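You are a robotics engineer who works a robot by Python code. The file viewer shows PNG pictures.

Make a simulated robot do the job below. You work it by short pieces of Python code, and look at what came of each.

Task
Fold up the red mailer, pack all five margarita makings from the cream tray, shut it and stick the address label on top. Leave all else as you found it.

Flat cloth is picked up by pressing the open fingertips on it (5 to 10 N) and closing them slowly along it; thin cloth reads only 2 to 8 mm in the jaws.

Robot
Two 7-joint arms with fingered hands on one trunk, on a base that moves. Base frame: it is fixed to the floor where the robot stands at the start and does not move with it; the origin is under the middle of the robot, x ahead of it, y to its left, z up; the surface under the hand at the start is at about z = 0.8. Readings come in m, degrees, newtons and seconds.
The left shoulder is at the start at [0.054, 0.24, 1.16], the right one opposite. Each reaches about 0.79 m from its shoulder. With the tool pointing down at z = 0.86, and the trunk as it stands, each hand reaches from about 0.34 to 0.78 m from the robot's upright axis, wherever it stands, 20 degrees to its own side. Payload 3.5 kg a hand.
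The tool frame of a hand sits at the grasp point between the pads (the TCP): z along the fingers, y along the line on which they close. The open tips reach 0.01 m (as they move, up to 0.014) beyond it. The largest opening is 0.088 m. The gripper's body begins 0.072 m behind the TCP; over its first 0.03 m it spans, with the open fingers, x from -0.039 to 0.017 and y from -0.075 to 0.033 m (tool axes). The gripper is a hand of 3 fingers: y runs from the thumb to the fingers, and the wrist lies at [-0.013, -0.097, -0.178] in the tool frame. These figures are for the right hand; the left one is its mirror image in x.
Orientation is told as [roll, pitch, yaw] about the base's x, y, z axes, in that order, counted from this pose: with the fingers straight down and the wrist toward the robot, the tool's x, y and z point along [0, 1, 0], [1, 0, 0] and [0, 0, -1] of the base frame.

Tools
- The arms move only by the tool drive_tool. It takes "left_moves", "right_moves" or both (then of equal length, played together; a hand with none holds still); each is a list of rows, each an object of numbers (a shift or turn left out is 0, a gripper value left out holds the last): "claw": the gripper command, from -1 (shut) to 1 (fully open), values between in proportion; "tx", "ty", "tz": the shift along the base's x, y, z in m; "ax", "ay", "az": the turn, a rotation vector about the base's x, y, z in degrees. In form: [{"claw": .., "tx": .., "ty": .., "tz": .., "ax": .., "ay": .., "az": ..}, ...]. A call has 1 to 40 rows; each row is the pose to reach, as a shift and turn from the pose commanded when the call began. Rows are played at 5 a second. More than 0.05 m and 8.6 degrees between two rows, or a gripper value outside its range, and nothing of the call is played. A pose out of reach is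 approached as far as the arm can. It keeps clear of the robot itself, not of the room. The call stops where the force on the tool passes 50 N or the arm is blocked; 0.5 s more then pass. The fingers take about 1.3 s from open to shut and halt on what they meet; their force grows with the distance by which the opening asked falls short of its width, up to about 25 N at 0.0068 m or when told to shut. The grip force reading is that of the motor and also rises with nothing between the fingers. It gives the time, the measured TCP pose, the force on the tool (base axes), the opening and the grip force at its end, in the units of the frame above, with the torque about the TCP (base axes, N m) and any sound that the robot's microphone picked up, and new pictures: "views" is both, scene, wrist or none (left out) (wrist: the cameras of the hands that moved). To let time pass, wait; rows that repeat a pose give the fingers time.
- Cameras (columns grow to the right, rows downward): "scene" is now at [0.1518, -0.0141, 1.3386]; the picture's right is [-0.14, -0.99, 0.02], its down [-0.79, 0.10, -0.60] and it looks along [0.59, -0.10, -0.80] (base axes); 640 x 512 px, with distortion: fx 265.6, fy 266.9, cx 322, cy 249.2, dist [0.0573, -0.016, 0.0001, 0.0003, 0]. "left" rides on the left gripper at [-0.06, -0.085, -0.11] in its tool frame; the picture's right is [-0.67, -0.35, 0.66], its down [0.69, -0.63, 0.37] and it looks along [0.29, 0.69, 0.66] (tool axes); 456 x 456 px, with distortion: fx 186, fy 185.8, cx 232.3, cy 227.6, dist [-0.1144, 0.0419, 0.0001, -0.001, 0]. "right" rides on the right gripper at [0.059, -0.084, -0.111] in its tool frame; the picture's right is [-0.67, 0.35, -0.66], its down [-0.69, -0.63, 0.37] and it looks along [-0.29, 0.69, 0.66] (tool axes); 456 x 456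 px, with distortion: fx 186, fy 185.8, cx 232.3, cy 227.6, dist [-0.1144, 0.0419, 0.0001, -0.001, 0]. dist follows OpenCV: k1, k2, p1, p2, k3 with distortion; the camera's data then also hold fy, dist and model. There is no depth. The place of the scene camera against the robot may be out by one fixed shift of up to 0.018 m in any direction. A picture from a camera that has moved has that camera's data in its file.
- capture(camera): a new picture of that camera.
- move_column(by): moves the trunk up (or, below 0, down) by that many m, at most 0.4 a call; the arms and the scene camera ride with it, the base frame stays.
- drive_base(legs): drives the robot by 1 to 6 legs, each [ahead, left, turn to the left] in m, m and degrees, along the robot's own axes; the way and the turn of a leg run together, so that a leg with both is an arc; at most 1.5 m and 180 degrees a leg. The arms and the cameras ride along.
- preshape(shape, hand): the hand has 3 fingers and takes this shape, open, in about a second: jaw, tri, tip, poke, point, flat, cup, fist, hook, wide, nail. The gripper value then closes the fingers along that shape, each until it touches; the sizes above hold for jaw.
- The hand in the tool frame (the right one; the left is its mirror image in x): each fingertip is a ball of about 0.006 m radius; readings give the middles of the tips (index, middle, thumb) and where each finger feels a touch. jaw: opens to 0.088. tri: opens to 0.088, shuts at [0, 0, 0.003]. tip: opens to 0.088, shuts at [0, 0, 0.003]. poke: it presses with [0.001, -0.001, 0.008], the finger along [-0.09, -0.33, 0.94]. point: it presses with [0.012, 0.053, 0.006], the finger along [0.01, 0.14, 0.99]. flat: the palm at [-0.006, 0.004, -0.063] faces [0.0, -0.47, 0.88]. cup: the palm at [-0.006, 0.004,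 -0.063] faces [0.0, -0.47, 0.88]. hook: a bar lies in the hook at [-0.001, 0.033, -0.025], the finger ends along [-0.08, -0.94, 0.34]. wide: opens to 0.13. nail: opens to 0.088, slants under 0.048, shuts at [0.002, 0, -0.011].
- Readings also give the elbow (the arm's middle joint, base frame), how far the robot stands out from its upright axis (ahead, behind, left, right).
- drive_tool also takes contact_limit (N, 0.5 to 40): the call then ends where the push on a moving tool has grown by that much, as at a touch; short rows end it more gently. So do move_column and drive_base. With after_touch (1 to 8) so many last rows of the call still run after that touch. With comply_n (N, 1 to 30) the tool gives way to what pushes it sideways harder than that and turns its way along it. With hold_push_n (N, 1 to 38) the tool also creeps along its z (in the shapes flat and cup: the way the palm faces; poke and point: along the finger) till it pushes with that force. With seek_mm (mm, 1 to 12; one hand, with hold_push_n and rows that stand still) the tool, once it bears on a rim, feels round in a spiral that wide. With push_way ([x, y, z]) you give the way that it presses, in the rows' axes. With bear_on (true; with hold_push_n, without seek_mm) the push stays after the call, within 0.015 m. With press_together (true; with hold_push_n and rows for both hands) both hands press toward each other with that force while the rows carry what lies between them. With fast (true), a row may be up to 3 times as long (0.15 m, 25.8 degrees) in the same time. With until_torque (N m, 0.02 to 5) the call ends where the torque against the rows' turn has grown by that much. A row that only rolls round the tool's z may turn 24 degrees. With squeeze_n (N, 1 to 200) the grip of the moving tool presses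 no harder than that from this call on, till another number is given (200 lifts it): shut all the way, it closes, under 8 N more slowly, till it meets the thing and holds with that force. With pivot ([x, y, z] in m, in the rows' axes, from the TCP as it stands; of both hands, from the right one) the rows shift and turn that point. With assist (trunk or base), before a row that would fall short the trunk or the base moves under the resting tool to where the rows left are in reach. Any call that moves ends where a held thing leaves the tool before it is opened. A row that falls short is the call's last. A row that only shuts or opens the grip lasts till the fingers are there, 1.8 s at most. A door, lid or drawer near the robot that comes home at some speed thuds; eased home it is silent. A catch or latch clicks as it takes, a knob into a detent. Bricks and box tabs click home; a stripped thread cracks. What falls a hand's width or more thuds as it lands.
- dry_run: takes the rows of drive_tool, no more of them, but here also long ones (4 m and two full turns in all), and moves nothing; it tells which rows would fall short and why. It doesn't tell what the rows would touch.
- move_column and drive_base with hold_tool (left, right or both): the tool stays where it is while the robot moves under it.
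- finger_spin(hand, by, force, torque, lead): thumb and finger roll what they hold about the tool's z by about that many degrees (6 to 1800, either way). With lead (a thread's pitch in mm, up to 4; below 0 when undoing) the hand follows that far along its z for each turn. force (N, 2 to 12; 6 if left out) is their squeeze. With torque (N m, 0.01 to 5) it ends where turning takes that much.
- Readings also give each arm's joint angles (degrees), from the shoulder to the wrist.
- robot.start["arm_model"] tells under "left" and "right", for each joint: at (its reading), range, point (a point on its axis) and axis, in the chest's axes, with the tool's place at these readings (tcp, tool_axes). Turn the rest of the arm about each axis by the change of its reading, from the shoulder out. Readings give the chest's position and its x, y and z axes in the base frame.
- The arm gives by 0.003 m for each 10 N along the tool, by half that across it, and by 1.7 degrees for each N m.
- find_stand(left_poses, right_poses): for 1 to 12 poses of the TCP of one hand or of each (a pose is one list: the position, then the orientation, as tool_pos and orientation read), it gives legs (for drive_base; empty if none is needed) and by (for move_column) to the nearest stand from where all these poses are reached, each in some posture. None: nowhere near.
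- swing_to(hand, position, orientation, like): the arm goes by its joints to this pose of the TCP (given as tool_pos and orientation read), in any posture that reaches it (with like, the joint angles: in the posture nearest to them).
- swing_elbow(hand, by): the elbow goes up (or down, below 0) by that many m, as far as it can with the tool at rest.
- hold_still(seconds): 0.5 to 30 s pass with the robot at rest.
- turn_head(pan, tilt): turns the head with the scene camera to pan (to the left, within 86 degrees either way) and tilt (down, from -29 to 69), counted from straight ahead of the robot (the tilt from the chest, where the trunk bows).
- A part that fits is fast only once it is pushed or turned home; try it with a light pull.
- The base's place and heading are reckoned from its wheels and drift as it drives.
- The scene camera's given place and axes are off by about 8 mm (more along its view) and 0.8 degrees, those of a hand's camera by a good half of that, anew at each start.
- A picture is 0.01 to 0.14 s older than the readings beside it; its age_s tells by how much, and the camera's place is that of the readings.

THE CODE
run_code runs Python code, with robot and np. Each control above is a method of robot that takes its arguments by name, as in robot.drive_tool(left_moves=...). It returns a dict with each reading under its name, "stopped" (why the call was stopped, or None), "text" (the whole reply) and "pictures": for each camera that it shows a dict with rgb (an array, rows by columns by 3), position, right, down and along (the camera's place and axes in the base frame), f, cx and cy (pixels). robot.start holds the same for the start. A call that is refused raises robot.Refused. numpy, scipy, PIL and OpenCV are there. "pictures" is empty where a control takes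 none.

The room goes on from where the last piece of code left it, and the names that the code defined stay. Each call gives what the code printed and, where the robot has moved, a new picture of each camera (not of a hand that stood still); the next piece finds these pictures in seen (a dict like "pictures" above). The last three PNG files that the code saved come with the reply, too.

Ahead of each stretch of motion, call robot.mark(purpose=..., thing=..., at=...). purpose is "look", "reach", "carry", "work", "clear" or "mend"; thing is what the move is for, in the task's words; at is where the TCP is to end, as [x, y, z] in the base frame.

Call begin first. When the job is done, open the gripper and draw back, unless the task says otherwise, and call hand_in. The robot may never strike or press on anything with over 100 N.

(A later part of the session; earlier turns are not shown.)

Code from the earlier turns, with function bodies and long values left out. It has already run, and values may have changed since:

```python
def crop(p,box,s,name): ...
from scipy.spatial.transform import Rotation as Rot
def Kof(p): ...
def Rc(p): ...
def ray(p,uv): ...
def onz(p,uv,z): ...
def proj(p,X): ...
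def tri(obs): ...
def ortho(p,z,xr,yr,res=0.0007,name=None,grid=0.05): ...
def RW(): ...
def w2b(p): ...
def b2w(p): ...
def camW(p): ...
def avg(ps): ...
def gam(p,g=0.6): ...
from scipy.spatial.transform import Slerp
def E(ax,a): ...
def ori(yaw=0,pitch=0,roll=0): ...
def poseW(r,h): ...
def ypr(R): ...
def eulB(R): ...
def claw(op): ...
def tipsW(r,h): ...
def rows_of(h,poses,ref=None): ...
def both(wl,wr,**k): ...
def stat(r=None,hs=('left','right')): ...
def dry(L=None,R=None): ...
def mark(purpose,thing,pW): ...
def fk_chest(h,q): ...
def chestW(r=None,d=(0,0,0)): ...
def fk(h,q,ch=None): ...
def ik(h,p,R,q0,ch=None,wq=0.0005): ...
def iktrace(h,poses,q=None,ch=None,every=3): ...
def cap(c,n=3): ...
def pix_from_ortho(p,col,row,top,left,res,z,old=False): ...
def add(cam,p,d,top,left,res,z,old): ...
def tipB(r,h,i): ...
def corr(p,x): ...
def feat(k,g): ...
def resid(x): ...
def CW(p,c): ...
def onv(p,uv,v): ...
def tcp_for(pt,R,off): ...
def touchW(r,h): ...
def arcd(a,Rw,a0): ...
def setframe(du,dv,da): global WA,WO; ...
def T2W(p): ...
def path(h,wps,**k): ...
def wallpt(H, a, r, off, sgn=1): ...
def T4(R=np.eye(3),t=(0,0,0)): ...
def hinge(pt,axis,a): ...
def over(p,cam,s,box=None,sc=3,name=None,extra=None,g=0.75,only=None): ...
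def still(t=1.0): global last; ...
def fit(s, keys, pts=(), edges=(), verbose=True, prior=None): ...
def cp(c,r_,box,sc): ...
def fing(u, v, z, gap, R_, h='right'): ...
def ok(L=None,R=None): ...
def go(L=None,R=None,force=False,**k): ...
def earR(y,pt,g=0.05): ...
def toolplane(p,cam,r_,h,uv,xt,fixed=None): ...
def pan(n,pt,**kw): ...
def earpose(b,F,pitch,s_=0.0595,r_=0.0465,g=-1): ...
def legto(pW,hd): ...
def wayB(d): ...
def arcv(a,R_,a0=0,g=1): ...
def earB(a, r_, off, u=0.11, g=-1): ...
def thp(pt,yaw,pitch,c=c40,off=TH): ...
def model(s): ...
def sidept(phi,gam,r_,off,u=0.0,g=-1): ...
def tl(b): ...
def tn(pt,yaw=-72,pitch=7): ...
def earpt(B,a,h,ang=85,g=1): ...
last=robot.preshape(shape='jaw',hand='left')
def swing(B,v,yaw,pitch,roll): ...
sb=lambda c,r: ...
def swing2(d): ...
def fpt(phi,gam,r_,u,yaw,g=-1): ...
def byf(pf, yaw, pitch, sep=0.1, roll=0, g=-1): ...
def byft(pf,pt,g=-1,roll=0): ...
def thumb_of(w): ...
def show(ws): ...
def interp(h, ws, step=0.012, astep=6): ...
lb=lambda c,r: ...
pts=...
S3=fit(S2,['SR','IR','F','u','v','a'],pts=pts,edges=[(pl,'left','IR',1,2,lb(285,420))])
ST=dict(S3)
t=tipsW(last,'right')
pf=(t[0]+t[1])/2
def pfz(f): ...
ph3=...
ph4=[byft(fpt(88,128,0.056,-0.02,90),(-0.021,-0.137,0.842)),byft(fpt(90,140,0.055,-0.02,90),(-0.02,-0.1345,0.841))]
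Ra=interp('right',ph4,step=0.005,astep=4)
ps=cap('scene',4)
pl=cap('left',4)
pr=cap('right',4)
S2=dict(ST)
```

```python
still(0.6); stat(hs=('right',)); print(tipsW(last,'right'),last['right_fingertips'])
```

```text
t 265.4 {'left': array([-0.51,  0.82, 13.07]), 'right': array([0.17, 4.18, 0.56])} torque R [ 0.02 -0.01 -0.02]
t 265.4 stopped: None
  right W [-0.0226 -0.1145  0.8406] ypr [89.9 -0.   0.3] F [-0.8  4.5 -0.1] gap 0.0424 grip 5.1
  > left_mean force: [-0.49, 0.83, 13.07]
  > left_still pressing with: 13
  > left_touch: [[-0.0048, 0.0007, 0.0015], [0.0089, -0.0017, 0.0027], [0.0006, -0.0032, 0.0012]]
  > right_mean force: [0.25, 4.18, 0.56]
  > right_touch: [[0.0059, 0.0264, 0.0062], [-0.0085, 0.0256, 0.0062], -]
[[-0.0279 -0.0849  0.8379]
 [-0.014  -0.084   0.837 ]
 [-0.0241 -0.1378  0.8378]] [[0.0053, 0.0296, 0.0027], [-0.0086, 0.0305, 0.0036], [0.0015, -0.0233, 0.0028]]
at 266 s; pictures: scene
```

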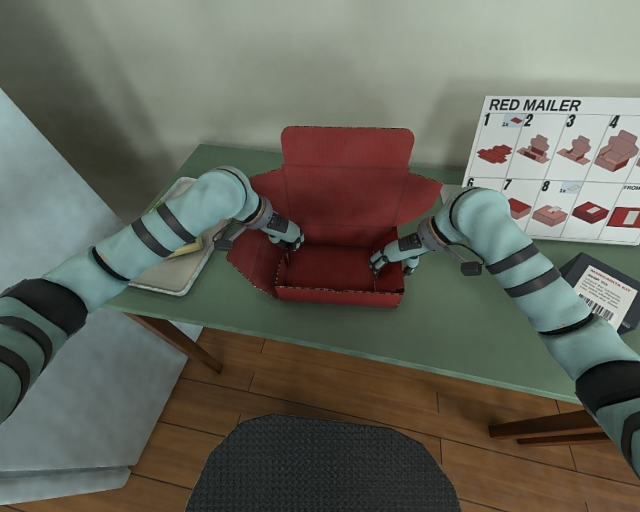

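```python
p,R_=poseW(last,'right')
Ra=[(p,R_,-1)]*3
mark('work','right side wall of the mailer',[-0.022,-0.1225,0.8406])
go(R=Ra,squeeze_n=15,comply_n=2.5); still(0.5); stat(hs=('left','right')); print(tipsW(last,'right'),touchW(last,'right'),last['right_fingertips'])
ps=cap('scene',4); pl=cap('left',4); pr=cap('right',4)
S2=dict(ST); S2.update(SR=90,TR=90,IR=90,F=88)
over(ps,'scene',S2,box=(200,90,470,330),sc=4,name='a.png')
over(pl,'left',S2,box=(100,0,400,300),sc=3,name='b.png')
crop(gam(pr,0.6),(100,120,340,360),4,'c.png')
```

```text
t 267.9 stopped: None
  right W [-0.0201 -0.1133  0.8395] ypr [89.9 -0.   0.3] F [-0.6  3.5  1.6] gap 0.036 grip 5.1
  > left_mean force: [-0.04, 0.89, 13.33]
  > left_still pressing with: 13
  > left_touch: [[-0.0048, 0.0013, 0.0019], [0.0095, -0.0005, 0.0035], [-0.0004, -0.0029, 0.0016]]
  > right_mean force: [-0.22, 3.99, 0.49]
  > right_touch: [[0.005, 0.0222, 0.0063], [-0.009, 0.0216, 0.0065], [0.0, -0.0153, 0.0018]]
  > right joints allow a turn about the tool's z of: [130.0, -220.0]
t 268.4 {'left': array([ 0.06,  1.22, 13.31]), 'right': array([0.14, 3.65, 1.02])} torque R [0.03  0.021 0.01 ]
t 268.4 stopped: None
  left W [0.0269 0.1156 0.8501] ypr [-91.7  -4.6  14.2] F [-0.1  1.1 12.9] gap 0.0008 grip 23.6
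  right W [-0.0201 -0.1133  0.8395] ypr [89.9 -0.   0.3] F [0.  3.5 0.3] gap 0.0358 grip 4.9
  > left_mean force: [0.08, 1.22, 13.31]
  > left_still pressing with: 13
  > left_touch: [[-0.0067, 0.0008, 0.0027], [0.0087, -0.0009, 0.0027], [-0.001, -0.0029, 0.0013]]
  > right_mean force: [0.21, 3.65, 1.02]
  > right_touch: [[0.005, 0.0217, 0.0059], [-0.0094, 0.0218, 0.0064], [0.0002, -0.0157, 0.0016]]
[[-0.0253 -0.0884  0.8352]
 [-0.0112 -0.0872  0.8358]
 [-0.021  -0.1347  0.8375]] [array([-0.0251, -0.0916,  0.8336]), array([-0.0107, -0.0915,  0.8331]), array([-0.0204, -0.129 ,  0.8379])] [[0.0052, 0.0249, 0.0043], [-0.0089, 0.0261, 0.0037], [0.0008, -0.0214, 0.002]]
at 269 s; pictures: scene, right, a.png, b.png, c.png
```

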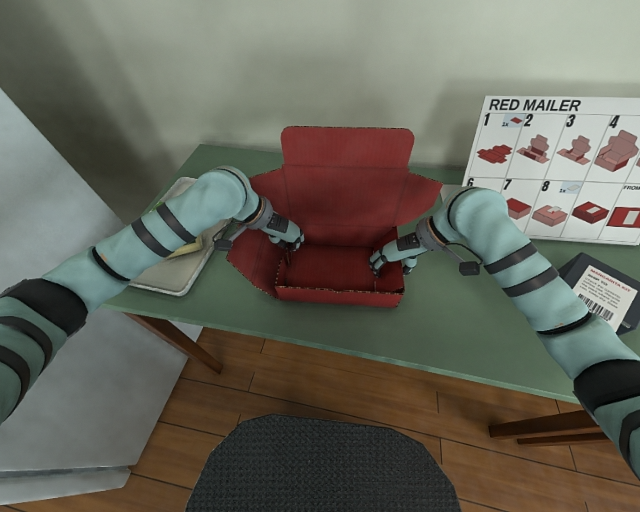

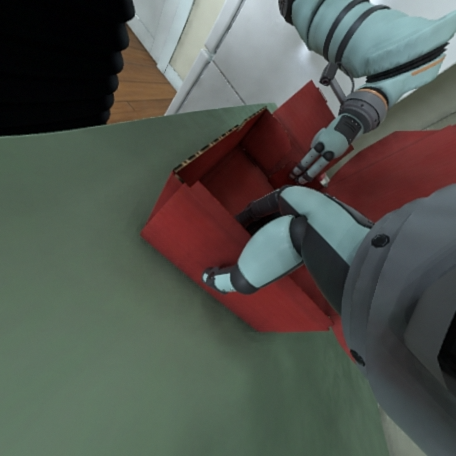

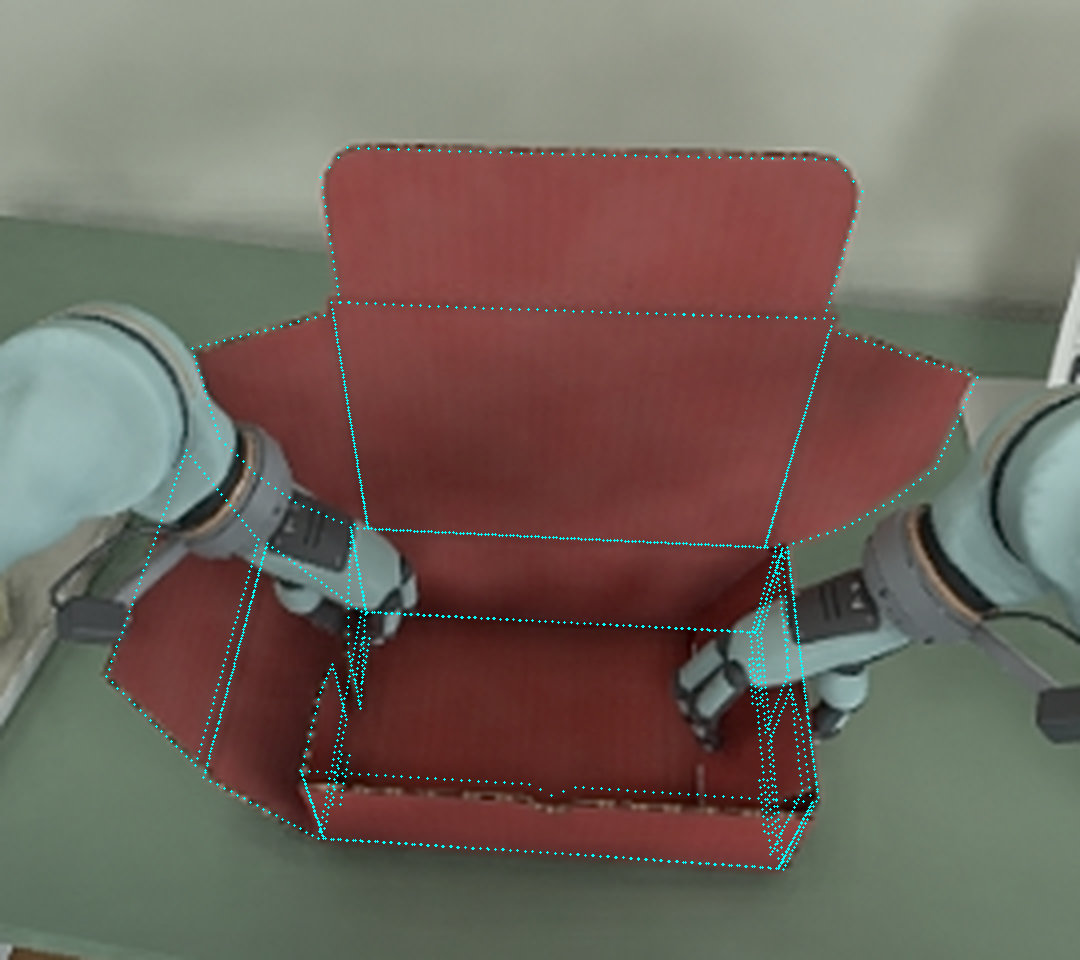

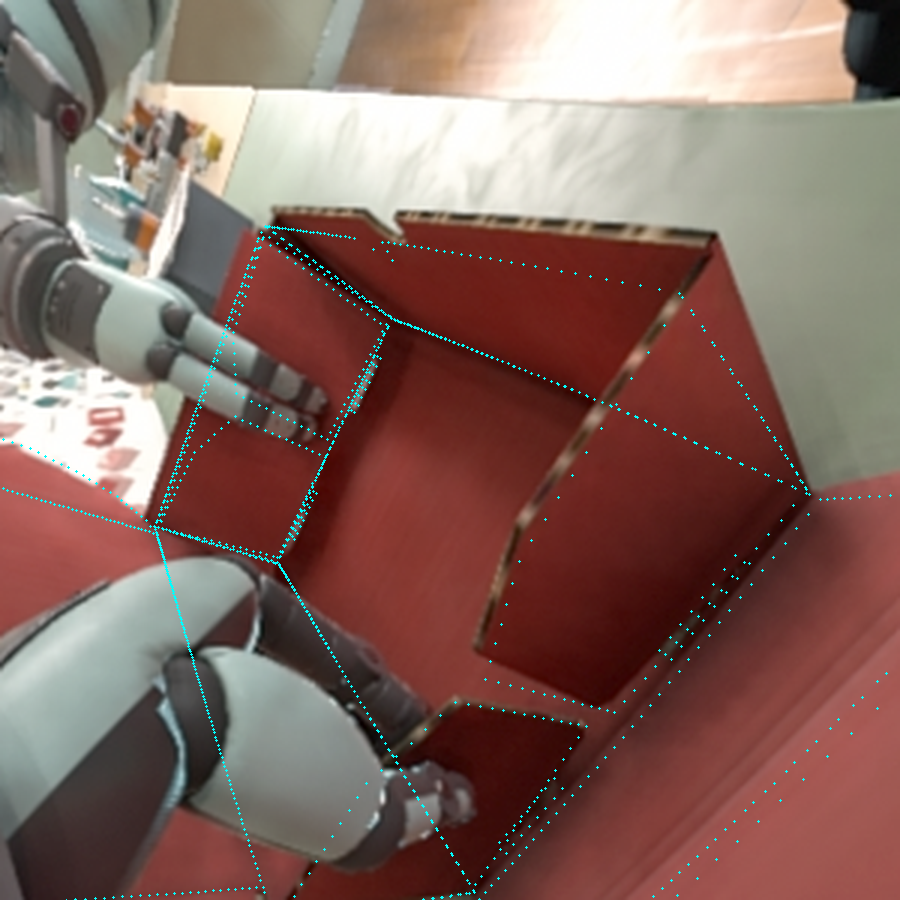

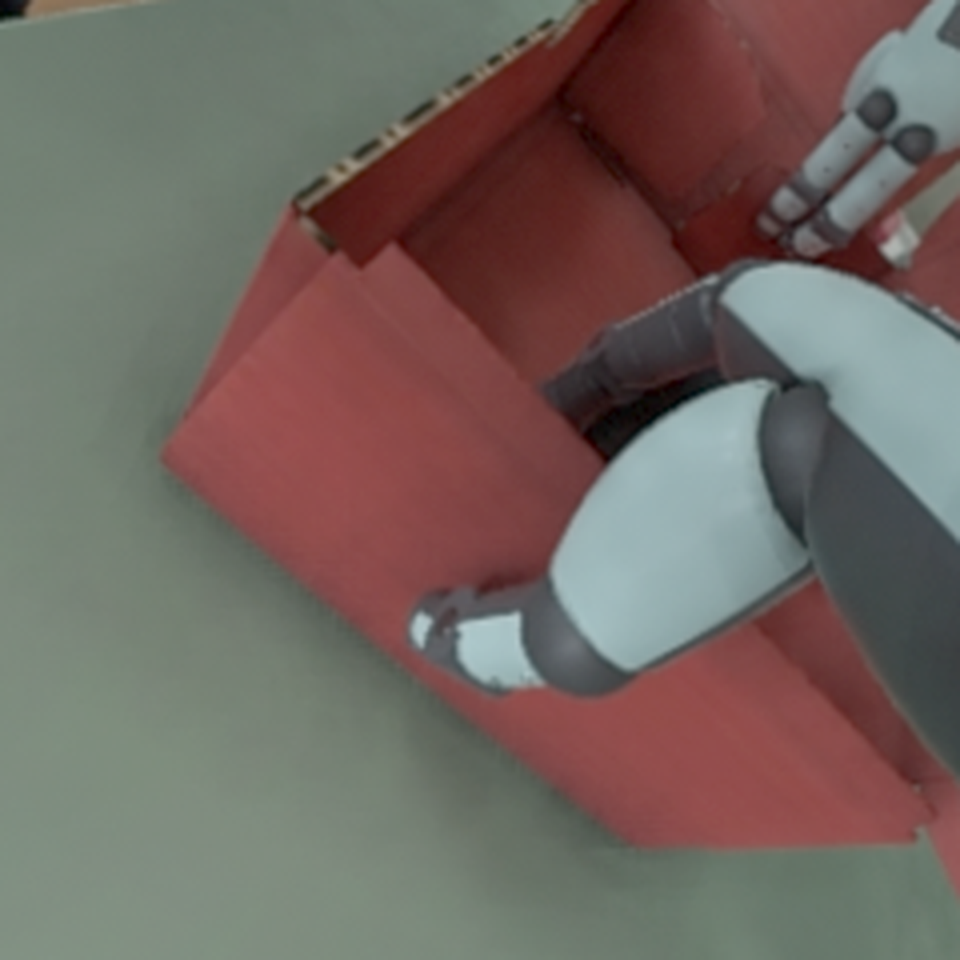

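```python
p,R_=poseW(last,'right')
Ra=[(p+np.array([0,-0.001,0.001]),ori(90,4),-1),(p+np.array([0,-0.002,0.002]),ori(90,9),-1),(p+np.array([0,-0.003,0.002]),ori(90,13),-1),(p+np.array([0,-0.003,0.002]),ori(90,14),-1)]
mark('work','right side wall of the mailer',Ra[-1][0])
go(R=Ra,squeeze_n=15); still(0.8); stat(hs=('left','right')); print(tipsW(last,'right'),touchW(last,'right'),last['right_fingertips'])
ps=cap('scene',4); pl=cap('left',4); pr=cap('right',4)
over(ps,'scene',S2,box=(200,90,470,330),sc=4,name='a.png')
over(pl,'left',S2,box=(100,0,400,300),sc=3,name='b.png')
crop(gam(pr,0.6),(100,120,340,360),4,'c.png')
```

```text
t 269.8 stopped: None
  right W [-0.0211 -0.116   0.8433] ypr [90.  14.  -0.3] F [-0.2  2.5  0.3] gap 0.0303 grip 10.1
  > left_still pressing with: 13
  > left_touch: [[-0.0053, 0.0008, 0.0017], [0.0096, -0.0015, 0.0027], [0.0001, -0.0024, 0.0004]]
  > right_touch: [[0.0053, 0.0178, 0.0052], [-0.0095, 0.0181, 0.0032], [-0.0005, -0.0136, 0.0031]]
  > right joints allow a turn about the tool's z of: [130.0, -200.0]
t 270.7 {'left': array([ 0.45,  1.07, 13.18]), 'right': array([-0.79,  0.28,  0.18])} torque R [-0.1    0.008  0.06 ]
t 270.7 stopped: None
  left W [0.0271 0.115  0.8501] ypr [-91.6  -4.8  14.2] F [ 1.  1. 13.] gap 0.0005 grip 24.2
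  right W [-0.0201 -0.1168  0.8429] ypr [90.  13.9 -0.3] F [-1.4 -0.5 -0.3] gap 0.0251 grip 15.1
  > left_mean force: [0.47, 1.06, 13.18]
  > left_still pressing with: 13
  > left_touch: [[-0.0057, 0.0, 0.0015], [0.0084, -0.0009, 0.0029], [-0.0001, -0.0032, 0.0008]]
  > right_mean force: [-0.78, 0.3, 0.18]
  > right_touch: [[0.0051, 0.0166, 0.0038], [-0.009, 0.0161, 0.0042], [-0.0003, -0.0122, 0.0027]]
[[-0.0243 -0.0969  0.8451]
 [-0.0113 -0.0968  0.8451]
 [-0.0206 -0.1312  0.8368]] [array([-0.0251, -0.0997,  0.8432]), array([-0.011 , -0.1001,  0.8427]), array([-0.0197, -0.128 ,  0.8373])] [[0.0043, 0.0198, 0.0026], [-0.0087, 0.0199, 0.0027], [0.0006, -0.0155, 0.0024]]
at 271 s; pictures: scene, right, a.png, b.png, c.png
```

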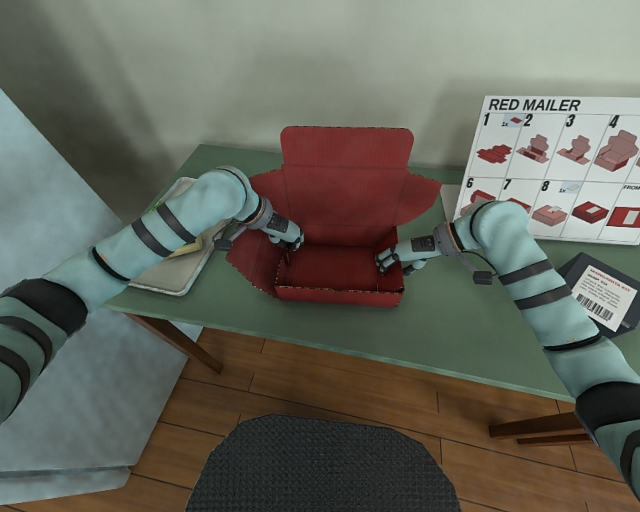

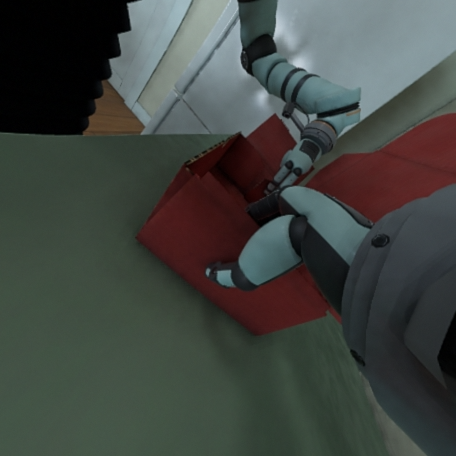

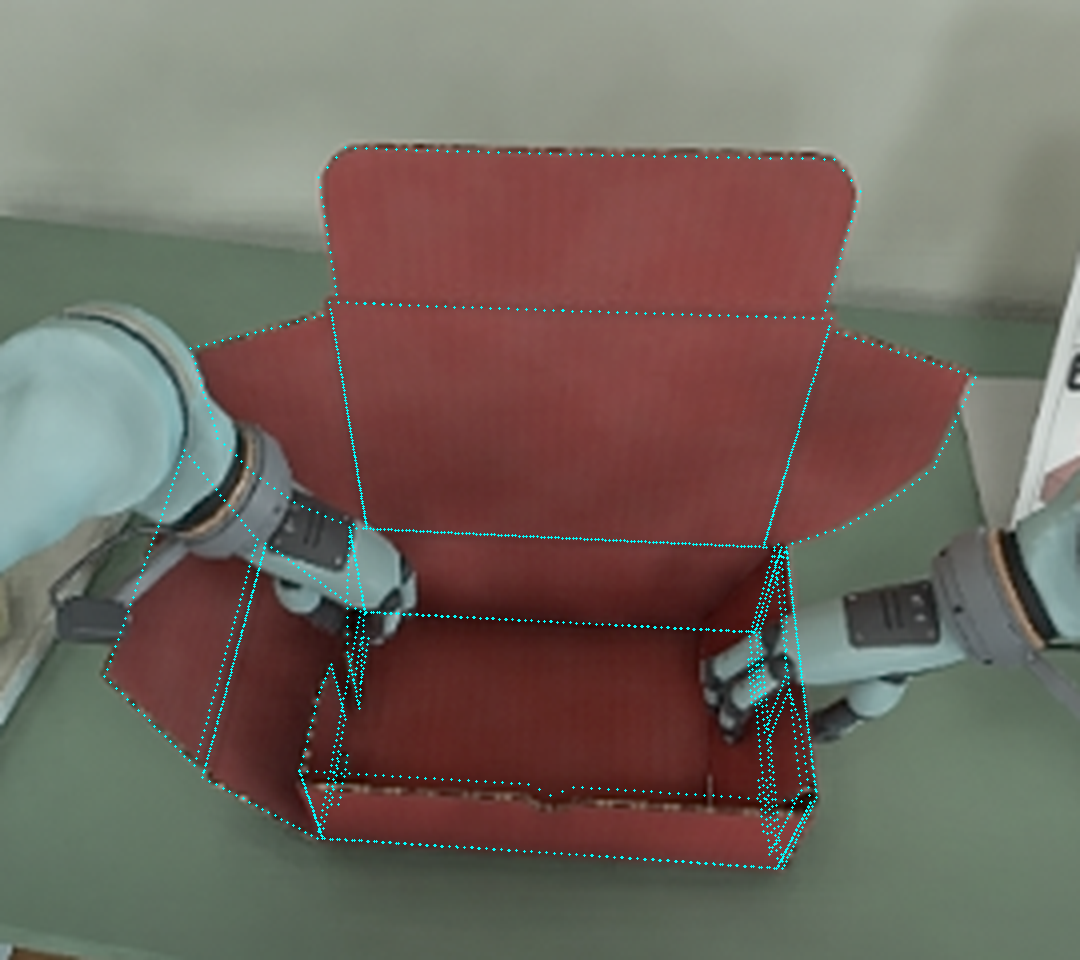

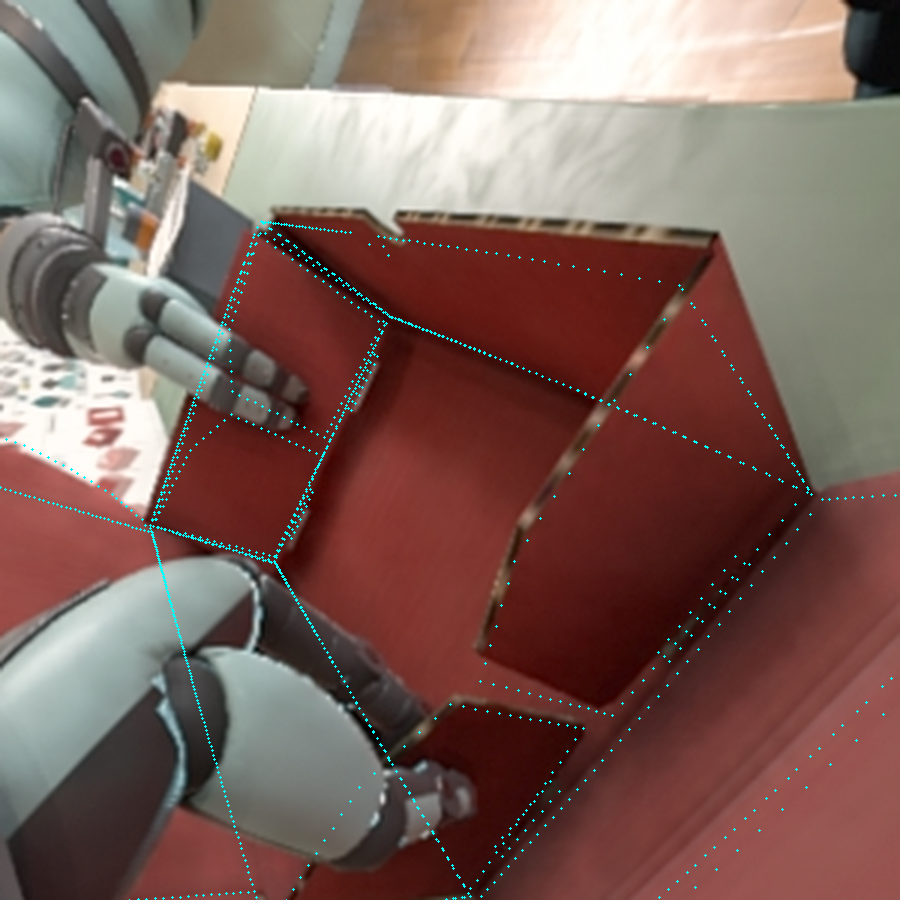

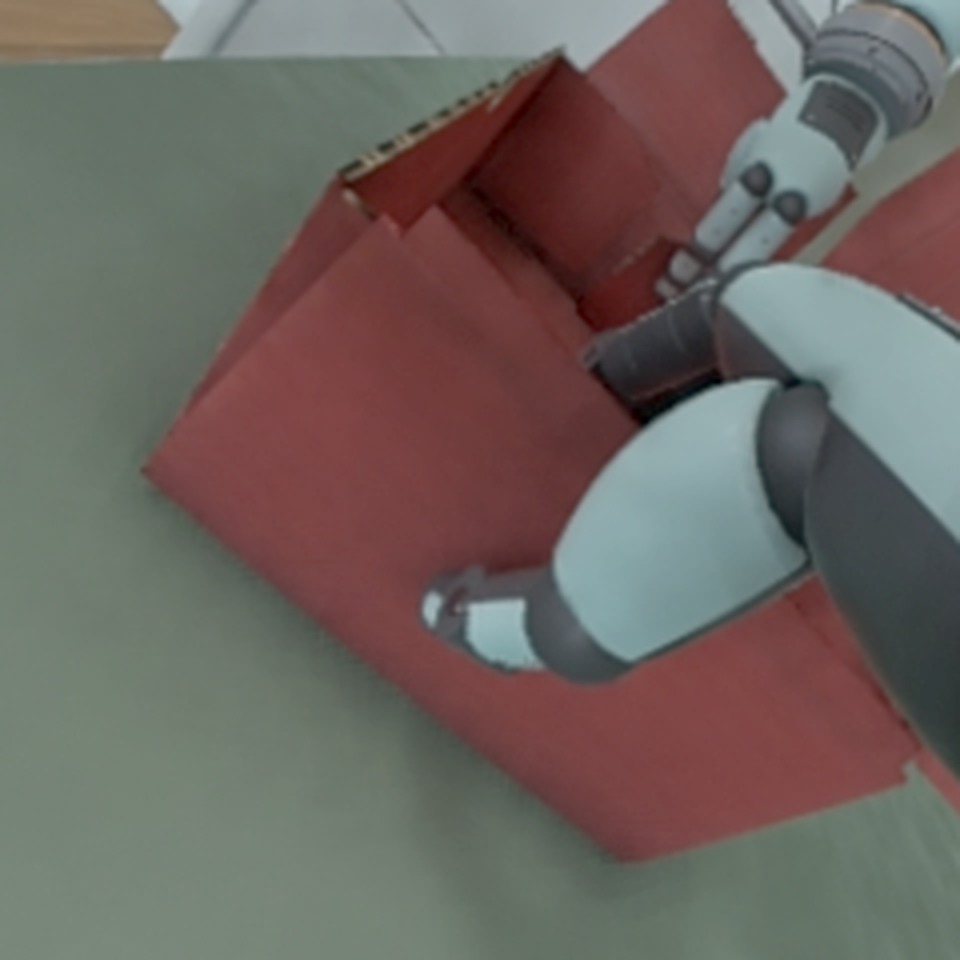

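```python
rb=lambda c,r:(100+c/4,120+r/4)
S2=dict(ST); S2.update(SR=90,TR=55,IR=100,F=82)
pts=[(pr,'right','SR',1,rb(381,222)),(pr,'right','SR',0,rb(143,470)),(pr,'right','SR',3,rb(635,862)),(pr,'right','SR',2,rb(905,783)),(pr,'right','TR',1,rb(436,207)),(pr,'right','F',1,rb(338,175)),(pl,'left','F',5,lb(716,236)),(pl,'left','F',1,lb(273,210)),(pl,'left','F',6,lb(810,495)),(ps,'scene','F',5,sb(298,783)),(ps,'scene','lid',2,sb(327,298)),(ps,'scene','lid',1,sb(832,313))]
S3=fit(S2,['SR','TR','IR','F','u','v','a'],pts=pts,edges=[(ps,'scene','IR',1,2,sb(707,760)),(ps,'scene','IR',1,2,sb(703,650))])
A_=[byf((-0.019,-0.086,0.843),88,10,0.1)]
B_=[byf((-0.02,-0.085,0.842),65,4,0.1,-2),byf((-0.02,-0.083,0.842),42,-3,0.1,-5),byf((-0.02,-0.081,0.842),24,-8,0.1,-7)]
C_=[byf((-0.008,-0.081,0.842),17,-12,0.1,-8),byf((0.002,-0.081,0.842),16,-15,0.1,-8)]
D_=[byf((0.003,-0.094,0.838),8,-17,0.1,-10),byf((0.003,-0.105,0.835),2,-19,0.1,-12)]
show(A_+B_+C_+D_)
Ra=interp('right',A_+B_+C_+D_,step=0.015,astep=8); print(len(Ra),ok(R=Ra))
```

```text
{'SR': 88.5589, 'TR': 31.2741, 'IR': 120.1596, 'F': 82.3783, 'u': 0.0001, 'v': -0.0006, 'a': -0.0598} res [ 1.5  0.4  1.8 -1.  -1.9 -0.9  0.9  0.4 -0.4 -0.1  2.3 -2.3 -1.6 -0.9 -1.8 -2.4 -0.9 -0.7 -0.5 -0.   0.5  0.5 -0.1  0.9 -0.2  0.3]
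[-0.023 -0.136  0.837] [88. 10.  0.] claw 1.0 thumb [-0.024 -0.185  0.827]
[-0.043 -0.129  0.841] [65.  4. -2.] claw 1.0 thumb [-0.064 -0.175  0.836]
[-0.058 -0.115  0.847] [42. -3. -5.] claw 1.0 thumb [-0.096 -0.148  0.849]
[-0.066 -0.099  0.851] [24. -8. -7.] claw 1.0 thumb [-0.111 -0.119  0.857]
[-0.055 -0.093  0.855] [ 17. -12.  -8.] claw 1.0 thumb [-0.102 -0.107  0.864]
[-0.045 -0.092  0.857] [ 16. -15.  -8.] claw 1.0 thumb [-0.091 -0.105  0.869]
[-0.044 -0.098  0.855] [  8. -17. -10.] claw 1.0 thumb [-0.092 -0.105  0.868]
[-0.044 -0.104  0.853] [  2. -19. -12.] claw 1.0 thumb [-0.091 -0.106  0.869]
17 True
at 271 s; pictures: scene
```

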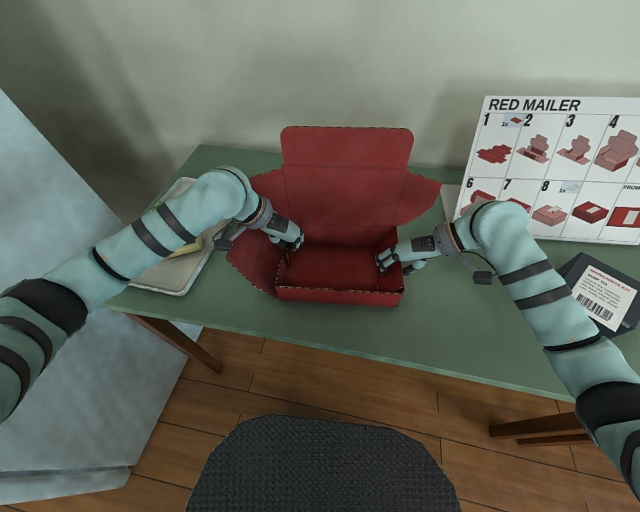

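```python
p,R_=poseW(last,'right')
sl=Slerp([0,1],Rot.from_matrix([R_,A_[0][1]]))
Ra=[(p+(A_[0][0]-p)*f,sl(f).as_matrix(),c) for f,c in ((0,-0.15),(0.15,0.15),(0.4,0.45),(0.65,0.75),(0.9,1))]
prev=A_[0]; 
def pieces(prev,ws,step,astep):
    out=[]
    for w in ws:
        n=max(1,int(np.ceil(max(np.linalg.norm(w[0]-prev[0])/step,np.degrees(Rot.from_matrix(w[1]@prev[1].T).magnitude())/astep))))
        s_=Slerp([0,1],Rot.from_matrix([prev[1],w[1]]))
        for i in range(1,n+1): f=i/n; out.append((prev[0]+(w[0]-prev[0])*f,s_(f).as_matrix(),prev[2]+(w[2]-prev[2])*f))
        prev=w
    return out
Ra+=pieces(Ra[-1],B_,0.02,8.2)+pieces(B_[-1],C_,0.006,8)
print(len(Ra))
mark('mend','front wall of the mailer',C_[-1][0])
go(R=Ra); still(0.5); stat(hs=('left','right')); print(tipsW(last,'right'),touchW(last,'right'))
ps=cap('scene',4); pl=cap('left',4); pr=cap('right',4)
S2=dict(ST); S2.update(SR=89,TR=50,IR=97,F=90)
over(ps,'scene',S2,box=(200,90,470,330),sc=4,name='a.png')
over(pl,'left',S2,box=(100,0,400,300),sc=3,name='b.png')
crop(gam(pr,0.6),(100,120,340,360),4,'c.png')
```

```text
19
t 275.8 stopped: None
  right W [-0.046  -0.0911  0.8567] ypr [ 16.2 -15.1  -8.2] F [-0.7  1.5  0.2] gap 0.0859 grip 0.0
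  > left_still pressing with: 13
  > left_touch: [[-0.0049, 0.0009, 0.0025], [0.01, -0.0007, 0.003], [-0.0001, -0.0035, 0.0007]]
  > right_touch: [-, [-0.0115, 0.0514, 0.009], [-0.0003, -0.0394, -0.0127]]
  > right joints allow a turn about the tool's z of: [50.0, -140.0]
t 276.3 {'left': array([ 0.19,  0.9 , 12.25]), 'right': array([-1.18,  0.45,  1.05])} torque R [ 0.031 -0.029  0.01 ]
t 276.3 stopped: None
  left W [0.0269 0.1157 0.8497] ypr [-91.6  -4.8  14.2] F [-0.6  1.3 12.8] gap 0.0001 grip 24.1
  right W [-0.0461 -0.0912  0.8568] ypr [ 16.2 -15.1  -8.2] F [-1.2 -0.1  1.1] gap 0.0857 grip 0.2
  > left_mean force: [0.21, 0.9, 12.25]
  > left_still pressing with: 13
  > left_touch: [[-0.0051, 0.0008, 0.0019], [0.011, -0.0009, 0.0032], [-0.0003, -0.0021, 0.0011]]
  > right_mean force: [-1.17, 0.47, 1.05]
  > right_touch: [-, [-0.0136, 0.0534, 0.0095], [0.0, -0.0379, -0.0127]]
[[-0.0013 -0.0733  0.8419]
 [ 0.0026 -0.0866  0.842 ]
 [-0.0922 -0.1048  0.8691]] [None, array([ 0.0057, -0.0915,  0.8357]), array([-0.0786, -0.0987,  0.8788])]
at 276 s; pictures: scene, right, a.png, b.png, c.png
```

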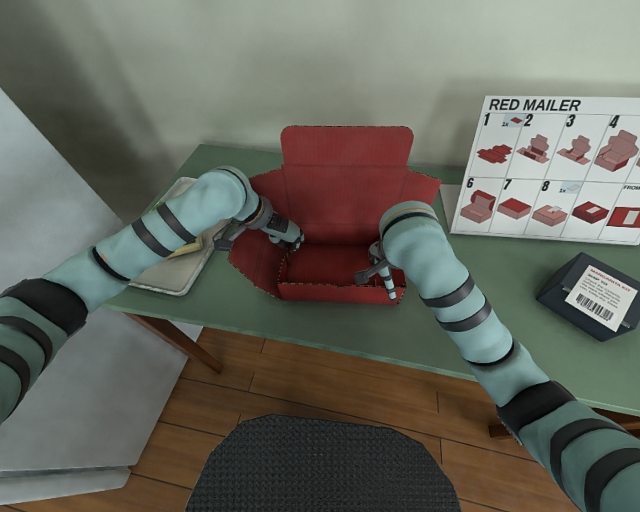

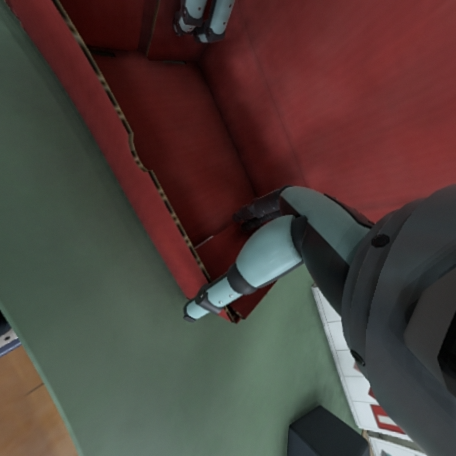

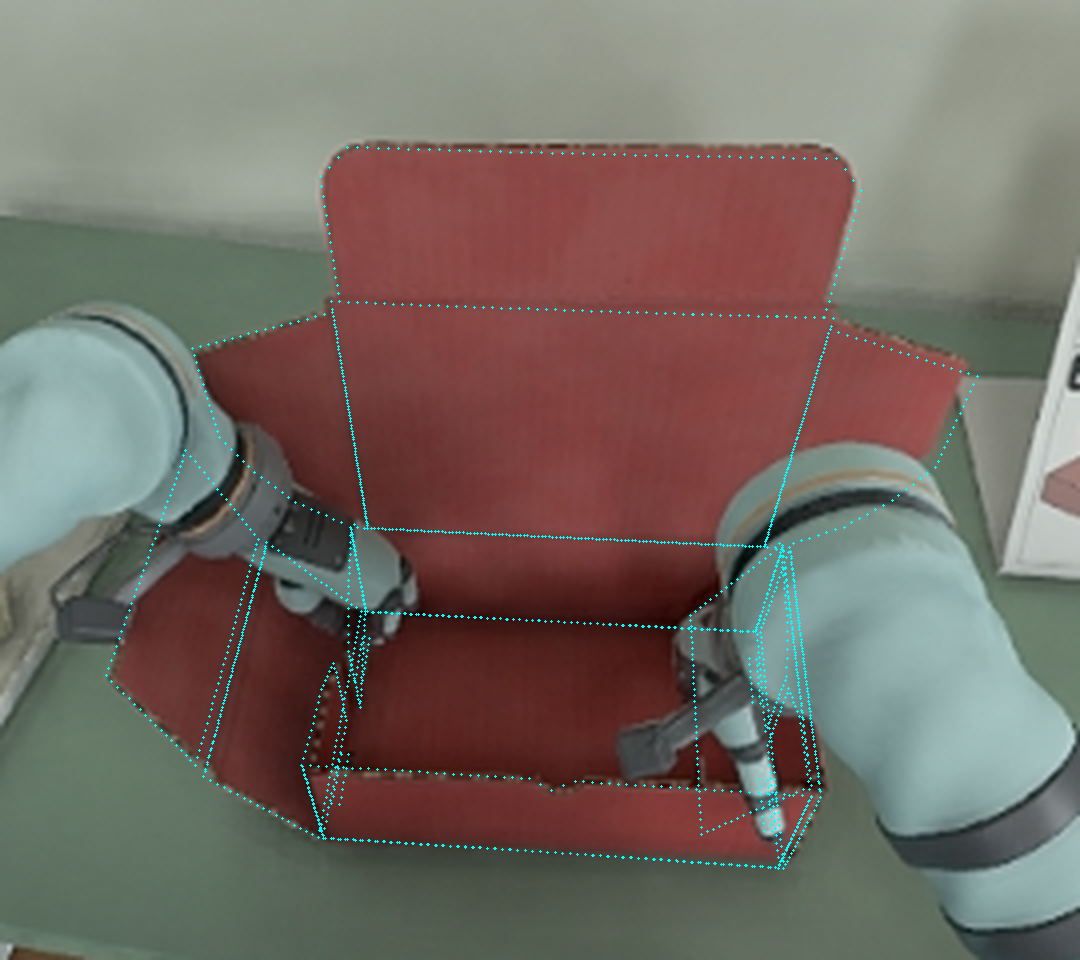

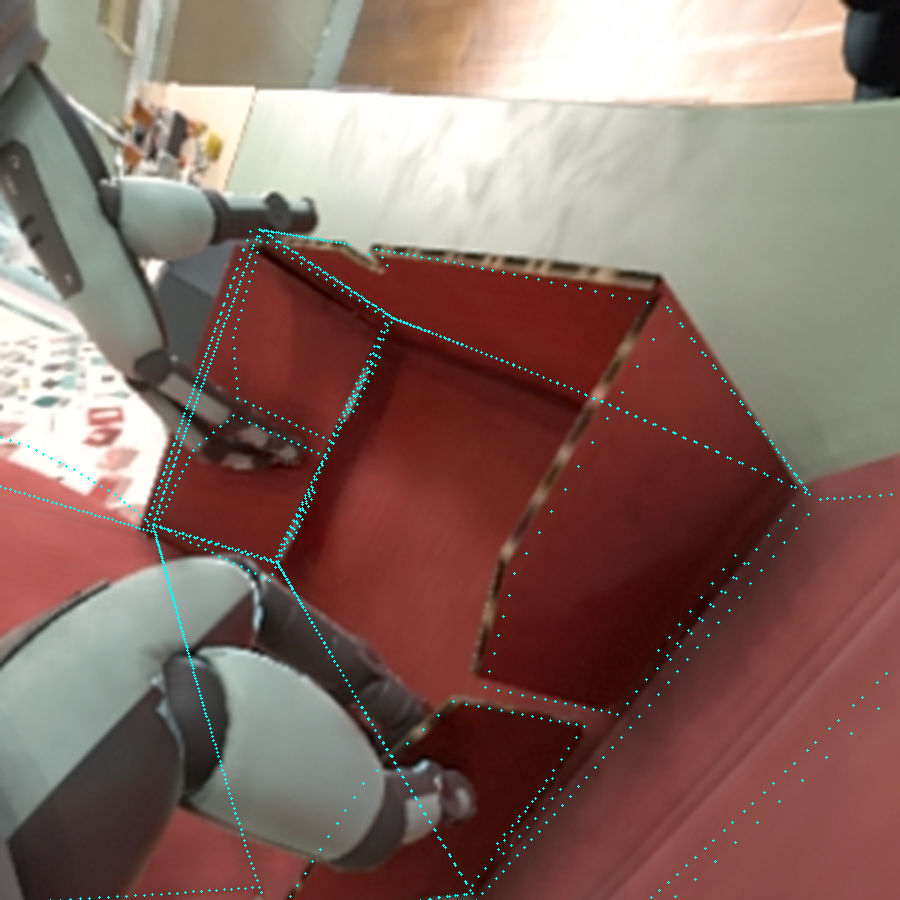

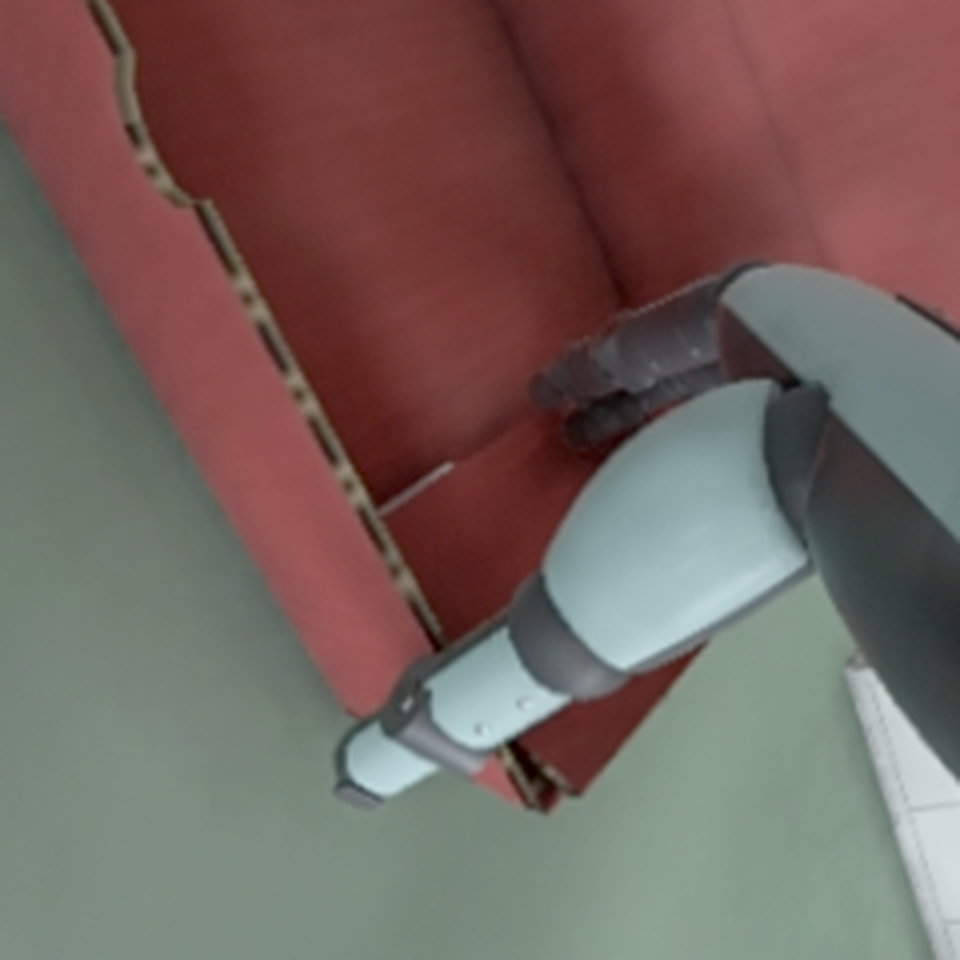

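```python
pts=[(pl,'left','F',5,lb(661,280)),(pl,'left','F',6,lb(801,483)),(ps,'scene','F',5,sb(310,768)),(ps,'scene','lid',2,sb(327,298)),(ps,'scene','lid',1,sb(827,306)),(pr,'right','F',1,rb(530,803)),(pr,'right','SR',1,rb(550,812)),(pr,'right','TR',1,rb(580,795)),(pl,'left','SR',2,lb(140,528)),(pl,'left','FL',2,lb(478,676))]
S3=fit(S2,['SR','TR','IR','F','u','v','a','FL'],pts=pts,edges=[(pr,'right','IR',1,2,rb(455,470)),(pr,'right','IR',1,2,rb(520,425)),(pr,'right','base',2,3,rb(605,265)),(pr,'right','base',2,3,rb(520,50))])
over(pr,'right',S3,box=(100,120,340,360),sc=4,name='c.png')
over(pl,'left',S3,box=(100,0,400,300),sc=3,name='b.png')
```

```text
{'SR': 89.0896, 'TR': 29.2759, 'IR': 116.4151, 'F': 88.2433, 'u': 0.0021, 'v': -0.0014, 'a': 1.307, 'FL': 90.4634} res [ 0.7  0.8 -0.7  0.7 -1.2  0.3  0.3  0.6  0.6  0.9  0.8  0.5  0.5  0.1 -0.4  0.3  3.1  1.   1.1 -1.   0.  -0.   1.4 -0.4]
at 276 s; pictures: c.png, b.png
```

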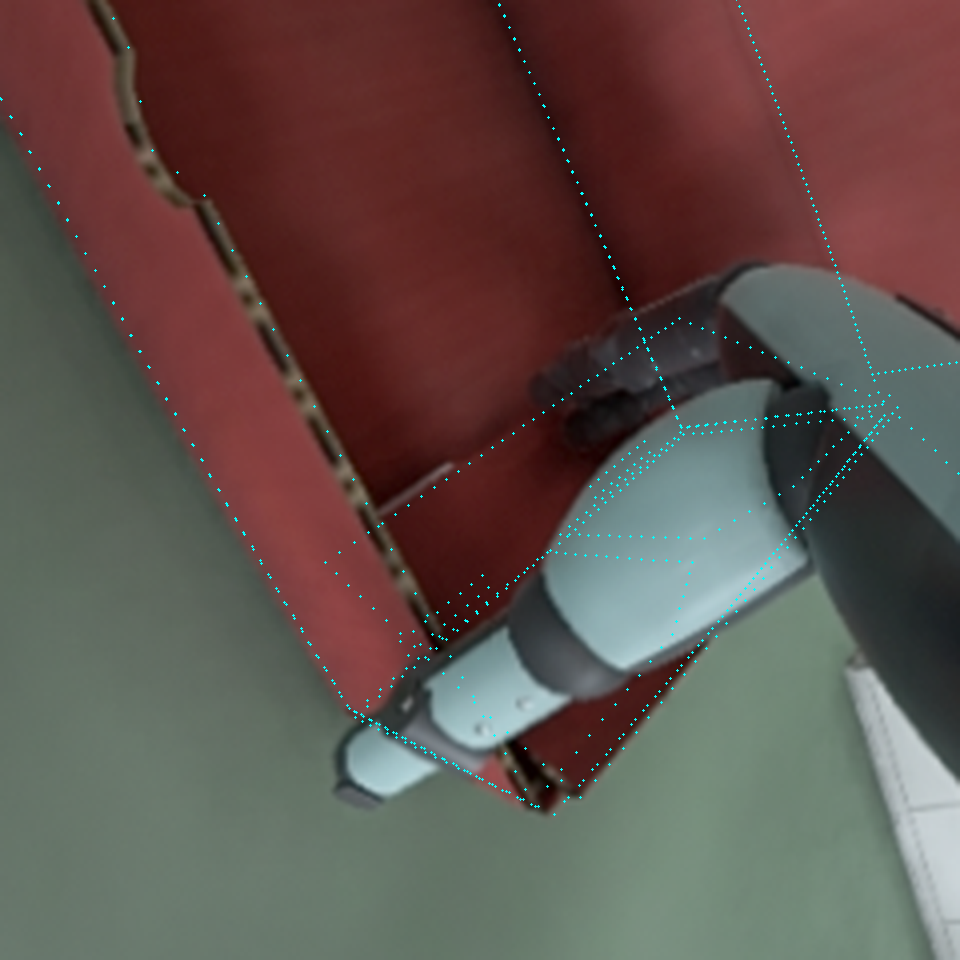

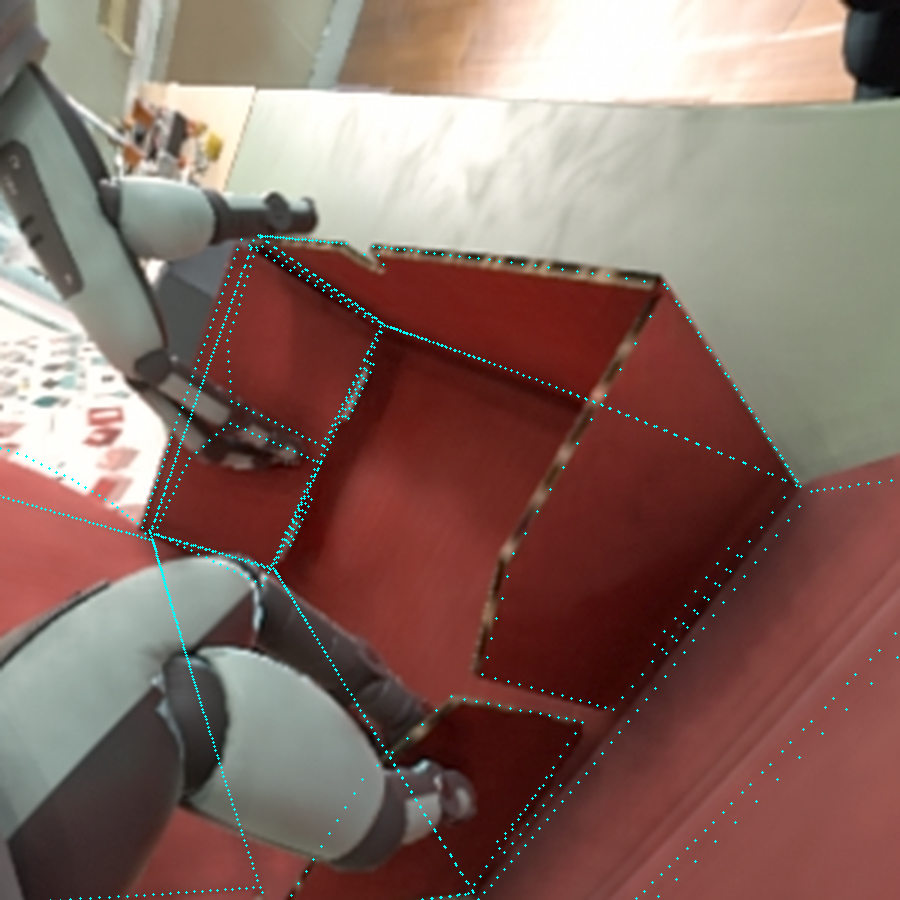

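```python
ST=dict(S3); ST.update(u=0,v=0,a=0); setframe(0.0021,-0.0014,1.3)
t=tipsW(last,'right'); print(t); th=t[2].copy(); stat(hs=('right',))
def byt(pt,yaw,pitch,roll=0,sep=0.1):
    R_=ori(yaw,pitch,roll); return (tcp_for(pt,R_,[0,-sep/2,0.001]),R_,claw(sep-0.012))
p,R_=poseW(last,'right'); th=p+R_@np.array([0,-0.05,0.001]); y0,p0_,r0=ypr(R_)
D_=[byt(th+np.array([-0.0003*i,0,0]),y0-3*i,p0_-0.9*i,r0-0.6*i) for i in range(1,5)]
for w in D_: print((w[0]+w[1]@np.array([-0.009,0.05,0.003])).round(4))
mark('work','right side wall of the mailer',D_[-1][0])
go(R=D_,contact_limit=4); still(0.5); stat(hs=('left','right')); print(tipsW(last,'right'),touchW(last,'right'))
ps=cap('scene',4); pl=cap('left',4); pr=cap('right',4)
S2=dict(ST); S2.update(SR=89,TR=40,IR=125)
over(pl,'left',S2,box=(100,0,400,300),sc=3,name='b.png')
over(pr,'right',S2,box=(100,120,340,360),sc=4,name='c.png')
```

```text
frame [0.5415 0.1543 0.    ] 0.18385578323865648
[[-0.005  -0.0718  0.8419]
 [-0.0014 -0.0852  0.842 ]
 [-0.0967 -0.1012  0.8691]]
t 276.3 stopped: None
  right W [-0.0502 -0.0886  0.8568] ypr [ 14.9 -15.1  -8.2] F [-1.2 -0.1  1.1] gap 0.0857 grip 0.2
  > left_mean force: [0.21, 0.9, 12.25]
  > left_still pressing with: 13
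  > left_touch: [[-0.0051, 0.0008, 0.0019], [0.011, -0.0009, 0.0032], [-0.0003, -0.0021, 0.0011]]
  > right_mean force: [-1.17, 0.47, 1.05]
  > right_touch: [-, [-0.0136, 0.0534, 0.0095], [0.0, -0.0379, -0.0127]]
[-0.0016 -0.0905  0.8407]
[-0.0018 -0.0956  0.8393]
[-0.0024 -0.1006  0.8379]
[-0.0033 -0.1057  0.8365]
t 277.8 stopped: stopped in row 4 (right hand): the force on the tool changed by as much as was asked; the commanded pose now lies on the row's line, as far along as the tool got
  right W [-0.0499 -0.0952  0.8555] ypr [  6.5 -17.3  -9.7] F [0.5 4.8 0.3] gap 0.0862 grip 0.1
  > left_still pressing with: 13
  > left_touch: [[-0.0054, 0.0007, 0.0021], [0.01, -0.0008, 0.0026], [-0.0003, -0.0031, 0.0007]]
  > right_touch: [-, [-0.0117, 0.0548, 0.0088], [0.0014, -0.0389, -0.0146]]
  > right joints allow a turn about the tool's z of: [30.0, -140.0]
  > stopped in row 4 (right hand): the force on the tool changed by as much as was asked; the commanded pose now lies on the row's line, as far along as the tool got
t 278.3 {'left': array([-0.45,  0.53, 12.24]), 'right': array([0.87, 3.91, 0.89])} torque R [ 0.09 -0.11  0.25]
t 278.3 stopped: None
  left W [0.0282 0.1178 0.8512] ypr [-93.   -4.6  14.1] F [-1.5  0.3 12.9] gap 0.0001 grip 23.9
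  right W [-0.0502 -0.0949  0.8555] ypr [  6.4 -17.6  -9.6] F [1.1 4.5 0.1] gap 0.0805 grip 0.1
  > left_mean force: [-0.45, 0.53, 12.24]
  > left_still pressing with: 13
  > left_touch: [[-0.005, 0.0007, 0.0022], [0.0102, -0.0016, 0.0032], [-0.0002, -0.0035, 0.0009]]
  > right_mean force: [0.86, 3.91, 0.89]
  > right_touch: [-, [-0.0134, 0.0535, 0.0094], -]
[[-0.0038 -0.0851  0.8384]
 [-0.0011 -0.0992  0.8386]
 [-0.0974 -0.1007  0.8702]] [None, array([ 0.    , -0.1042,  0.8326]), None]
at 279 s; pictures: scene, right, b.png, c.png
```

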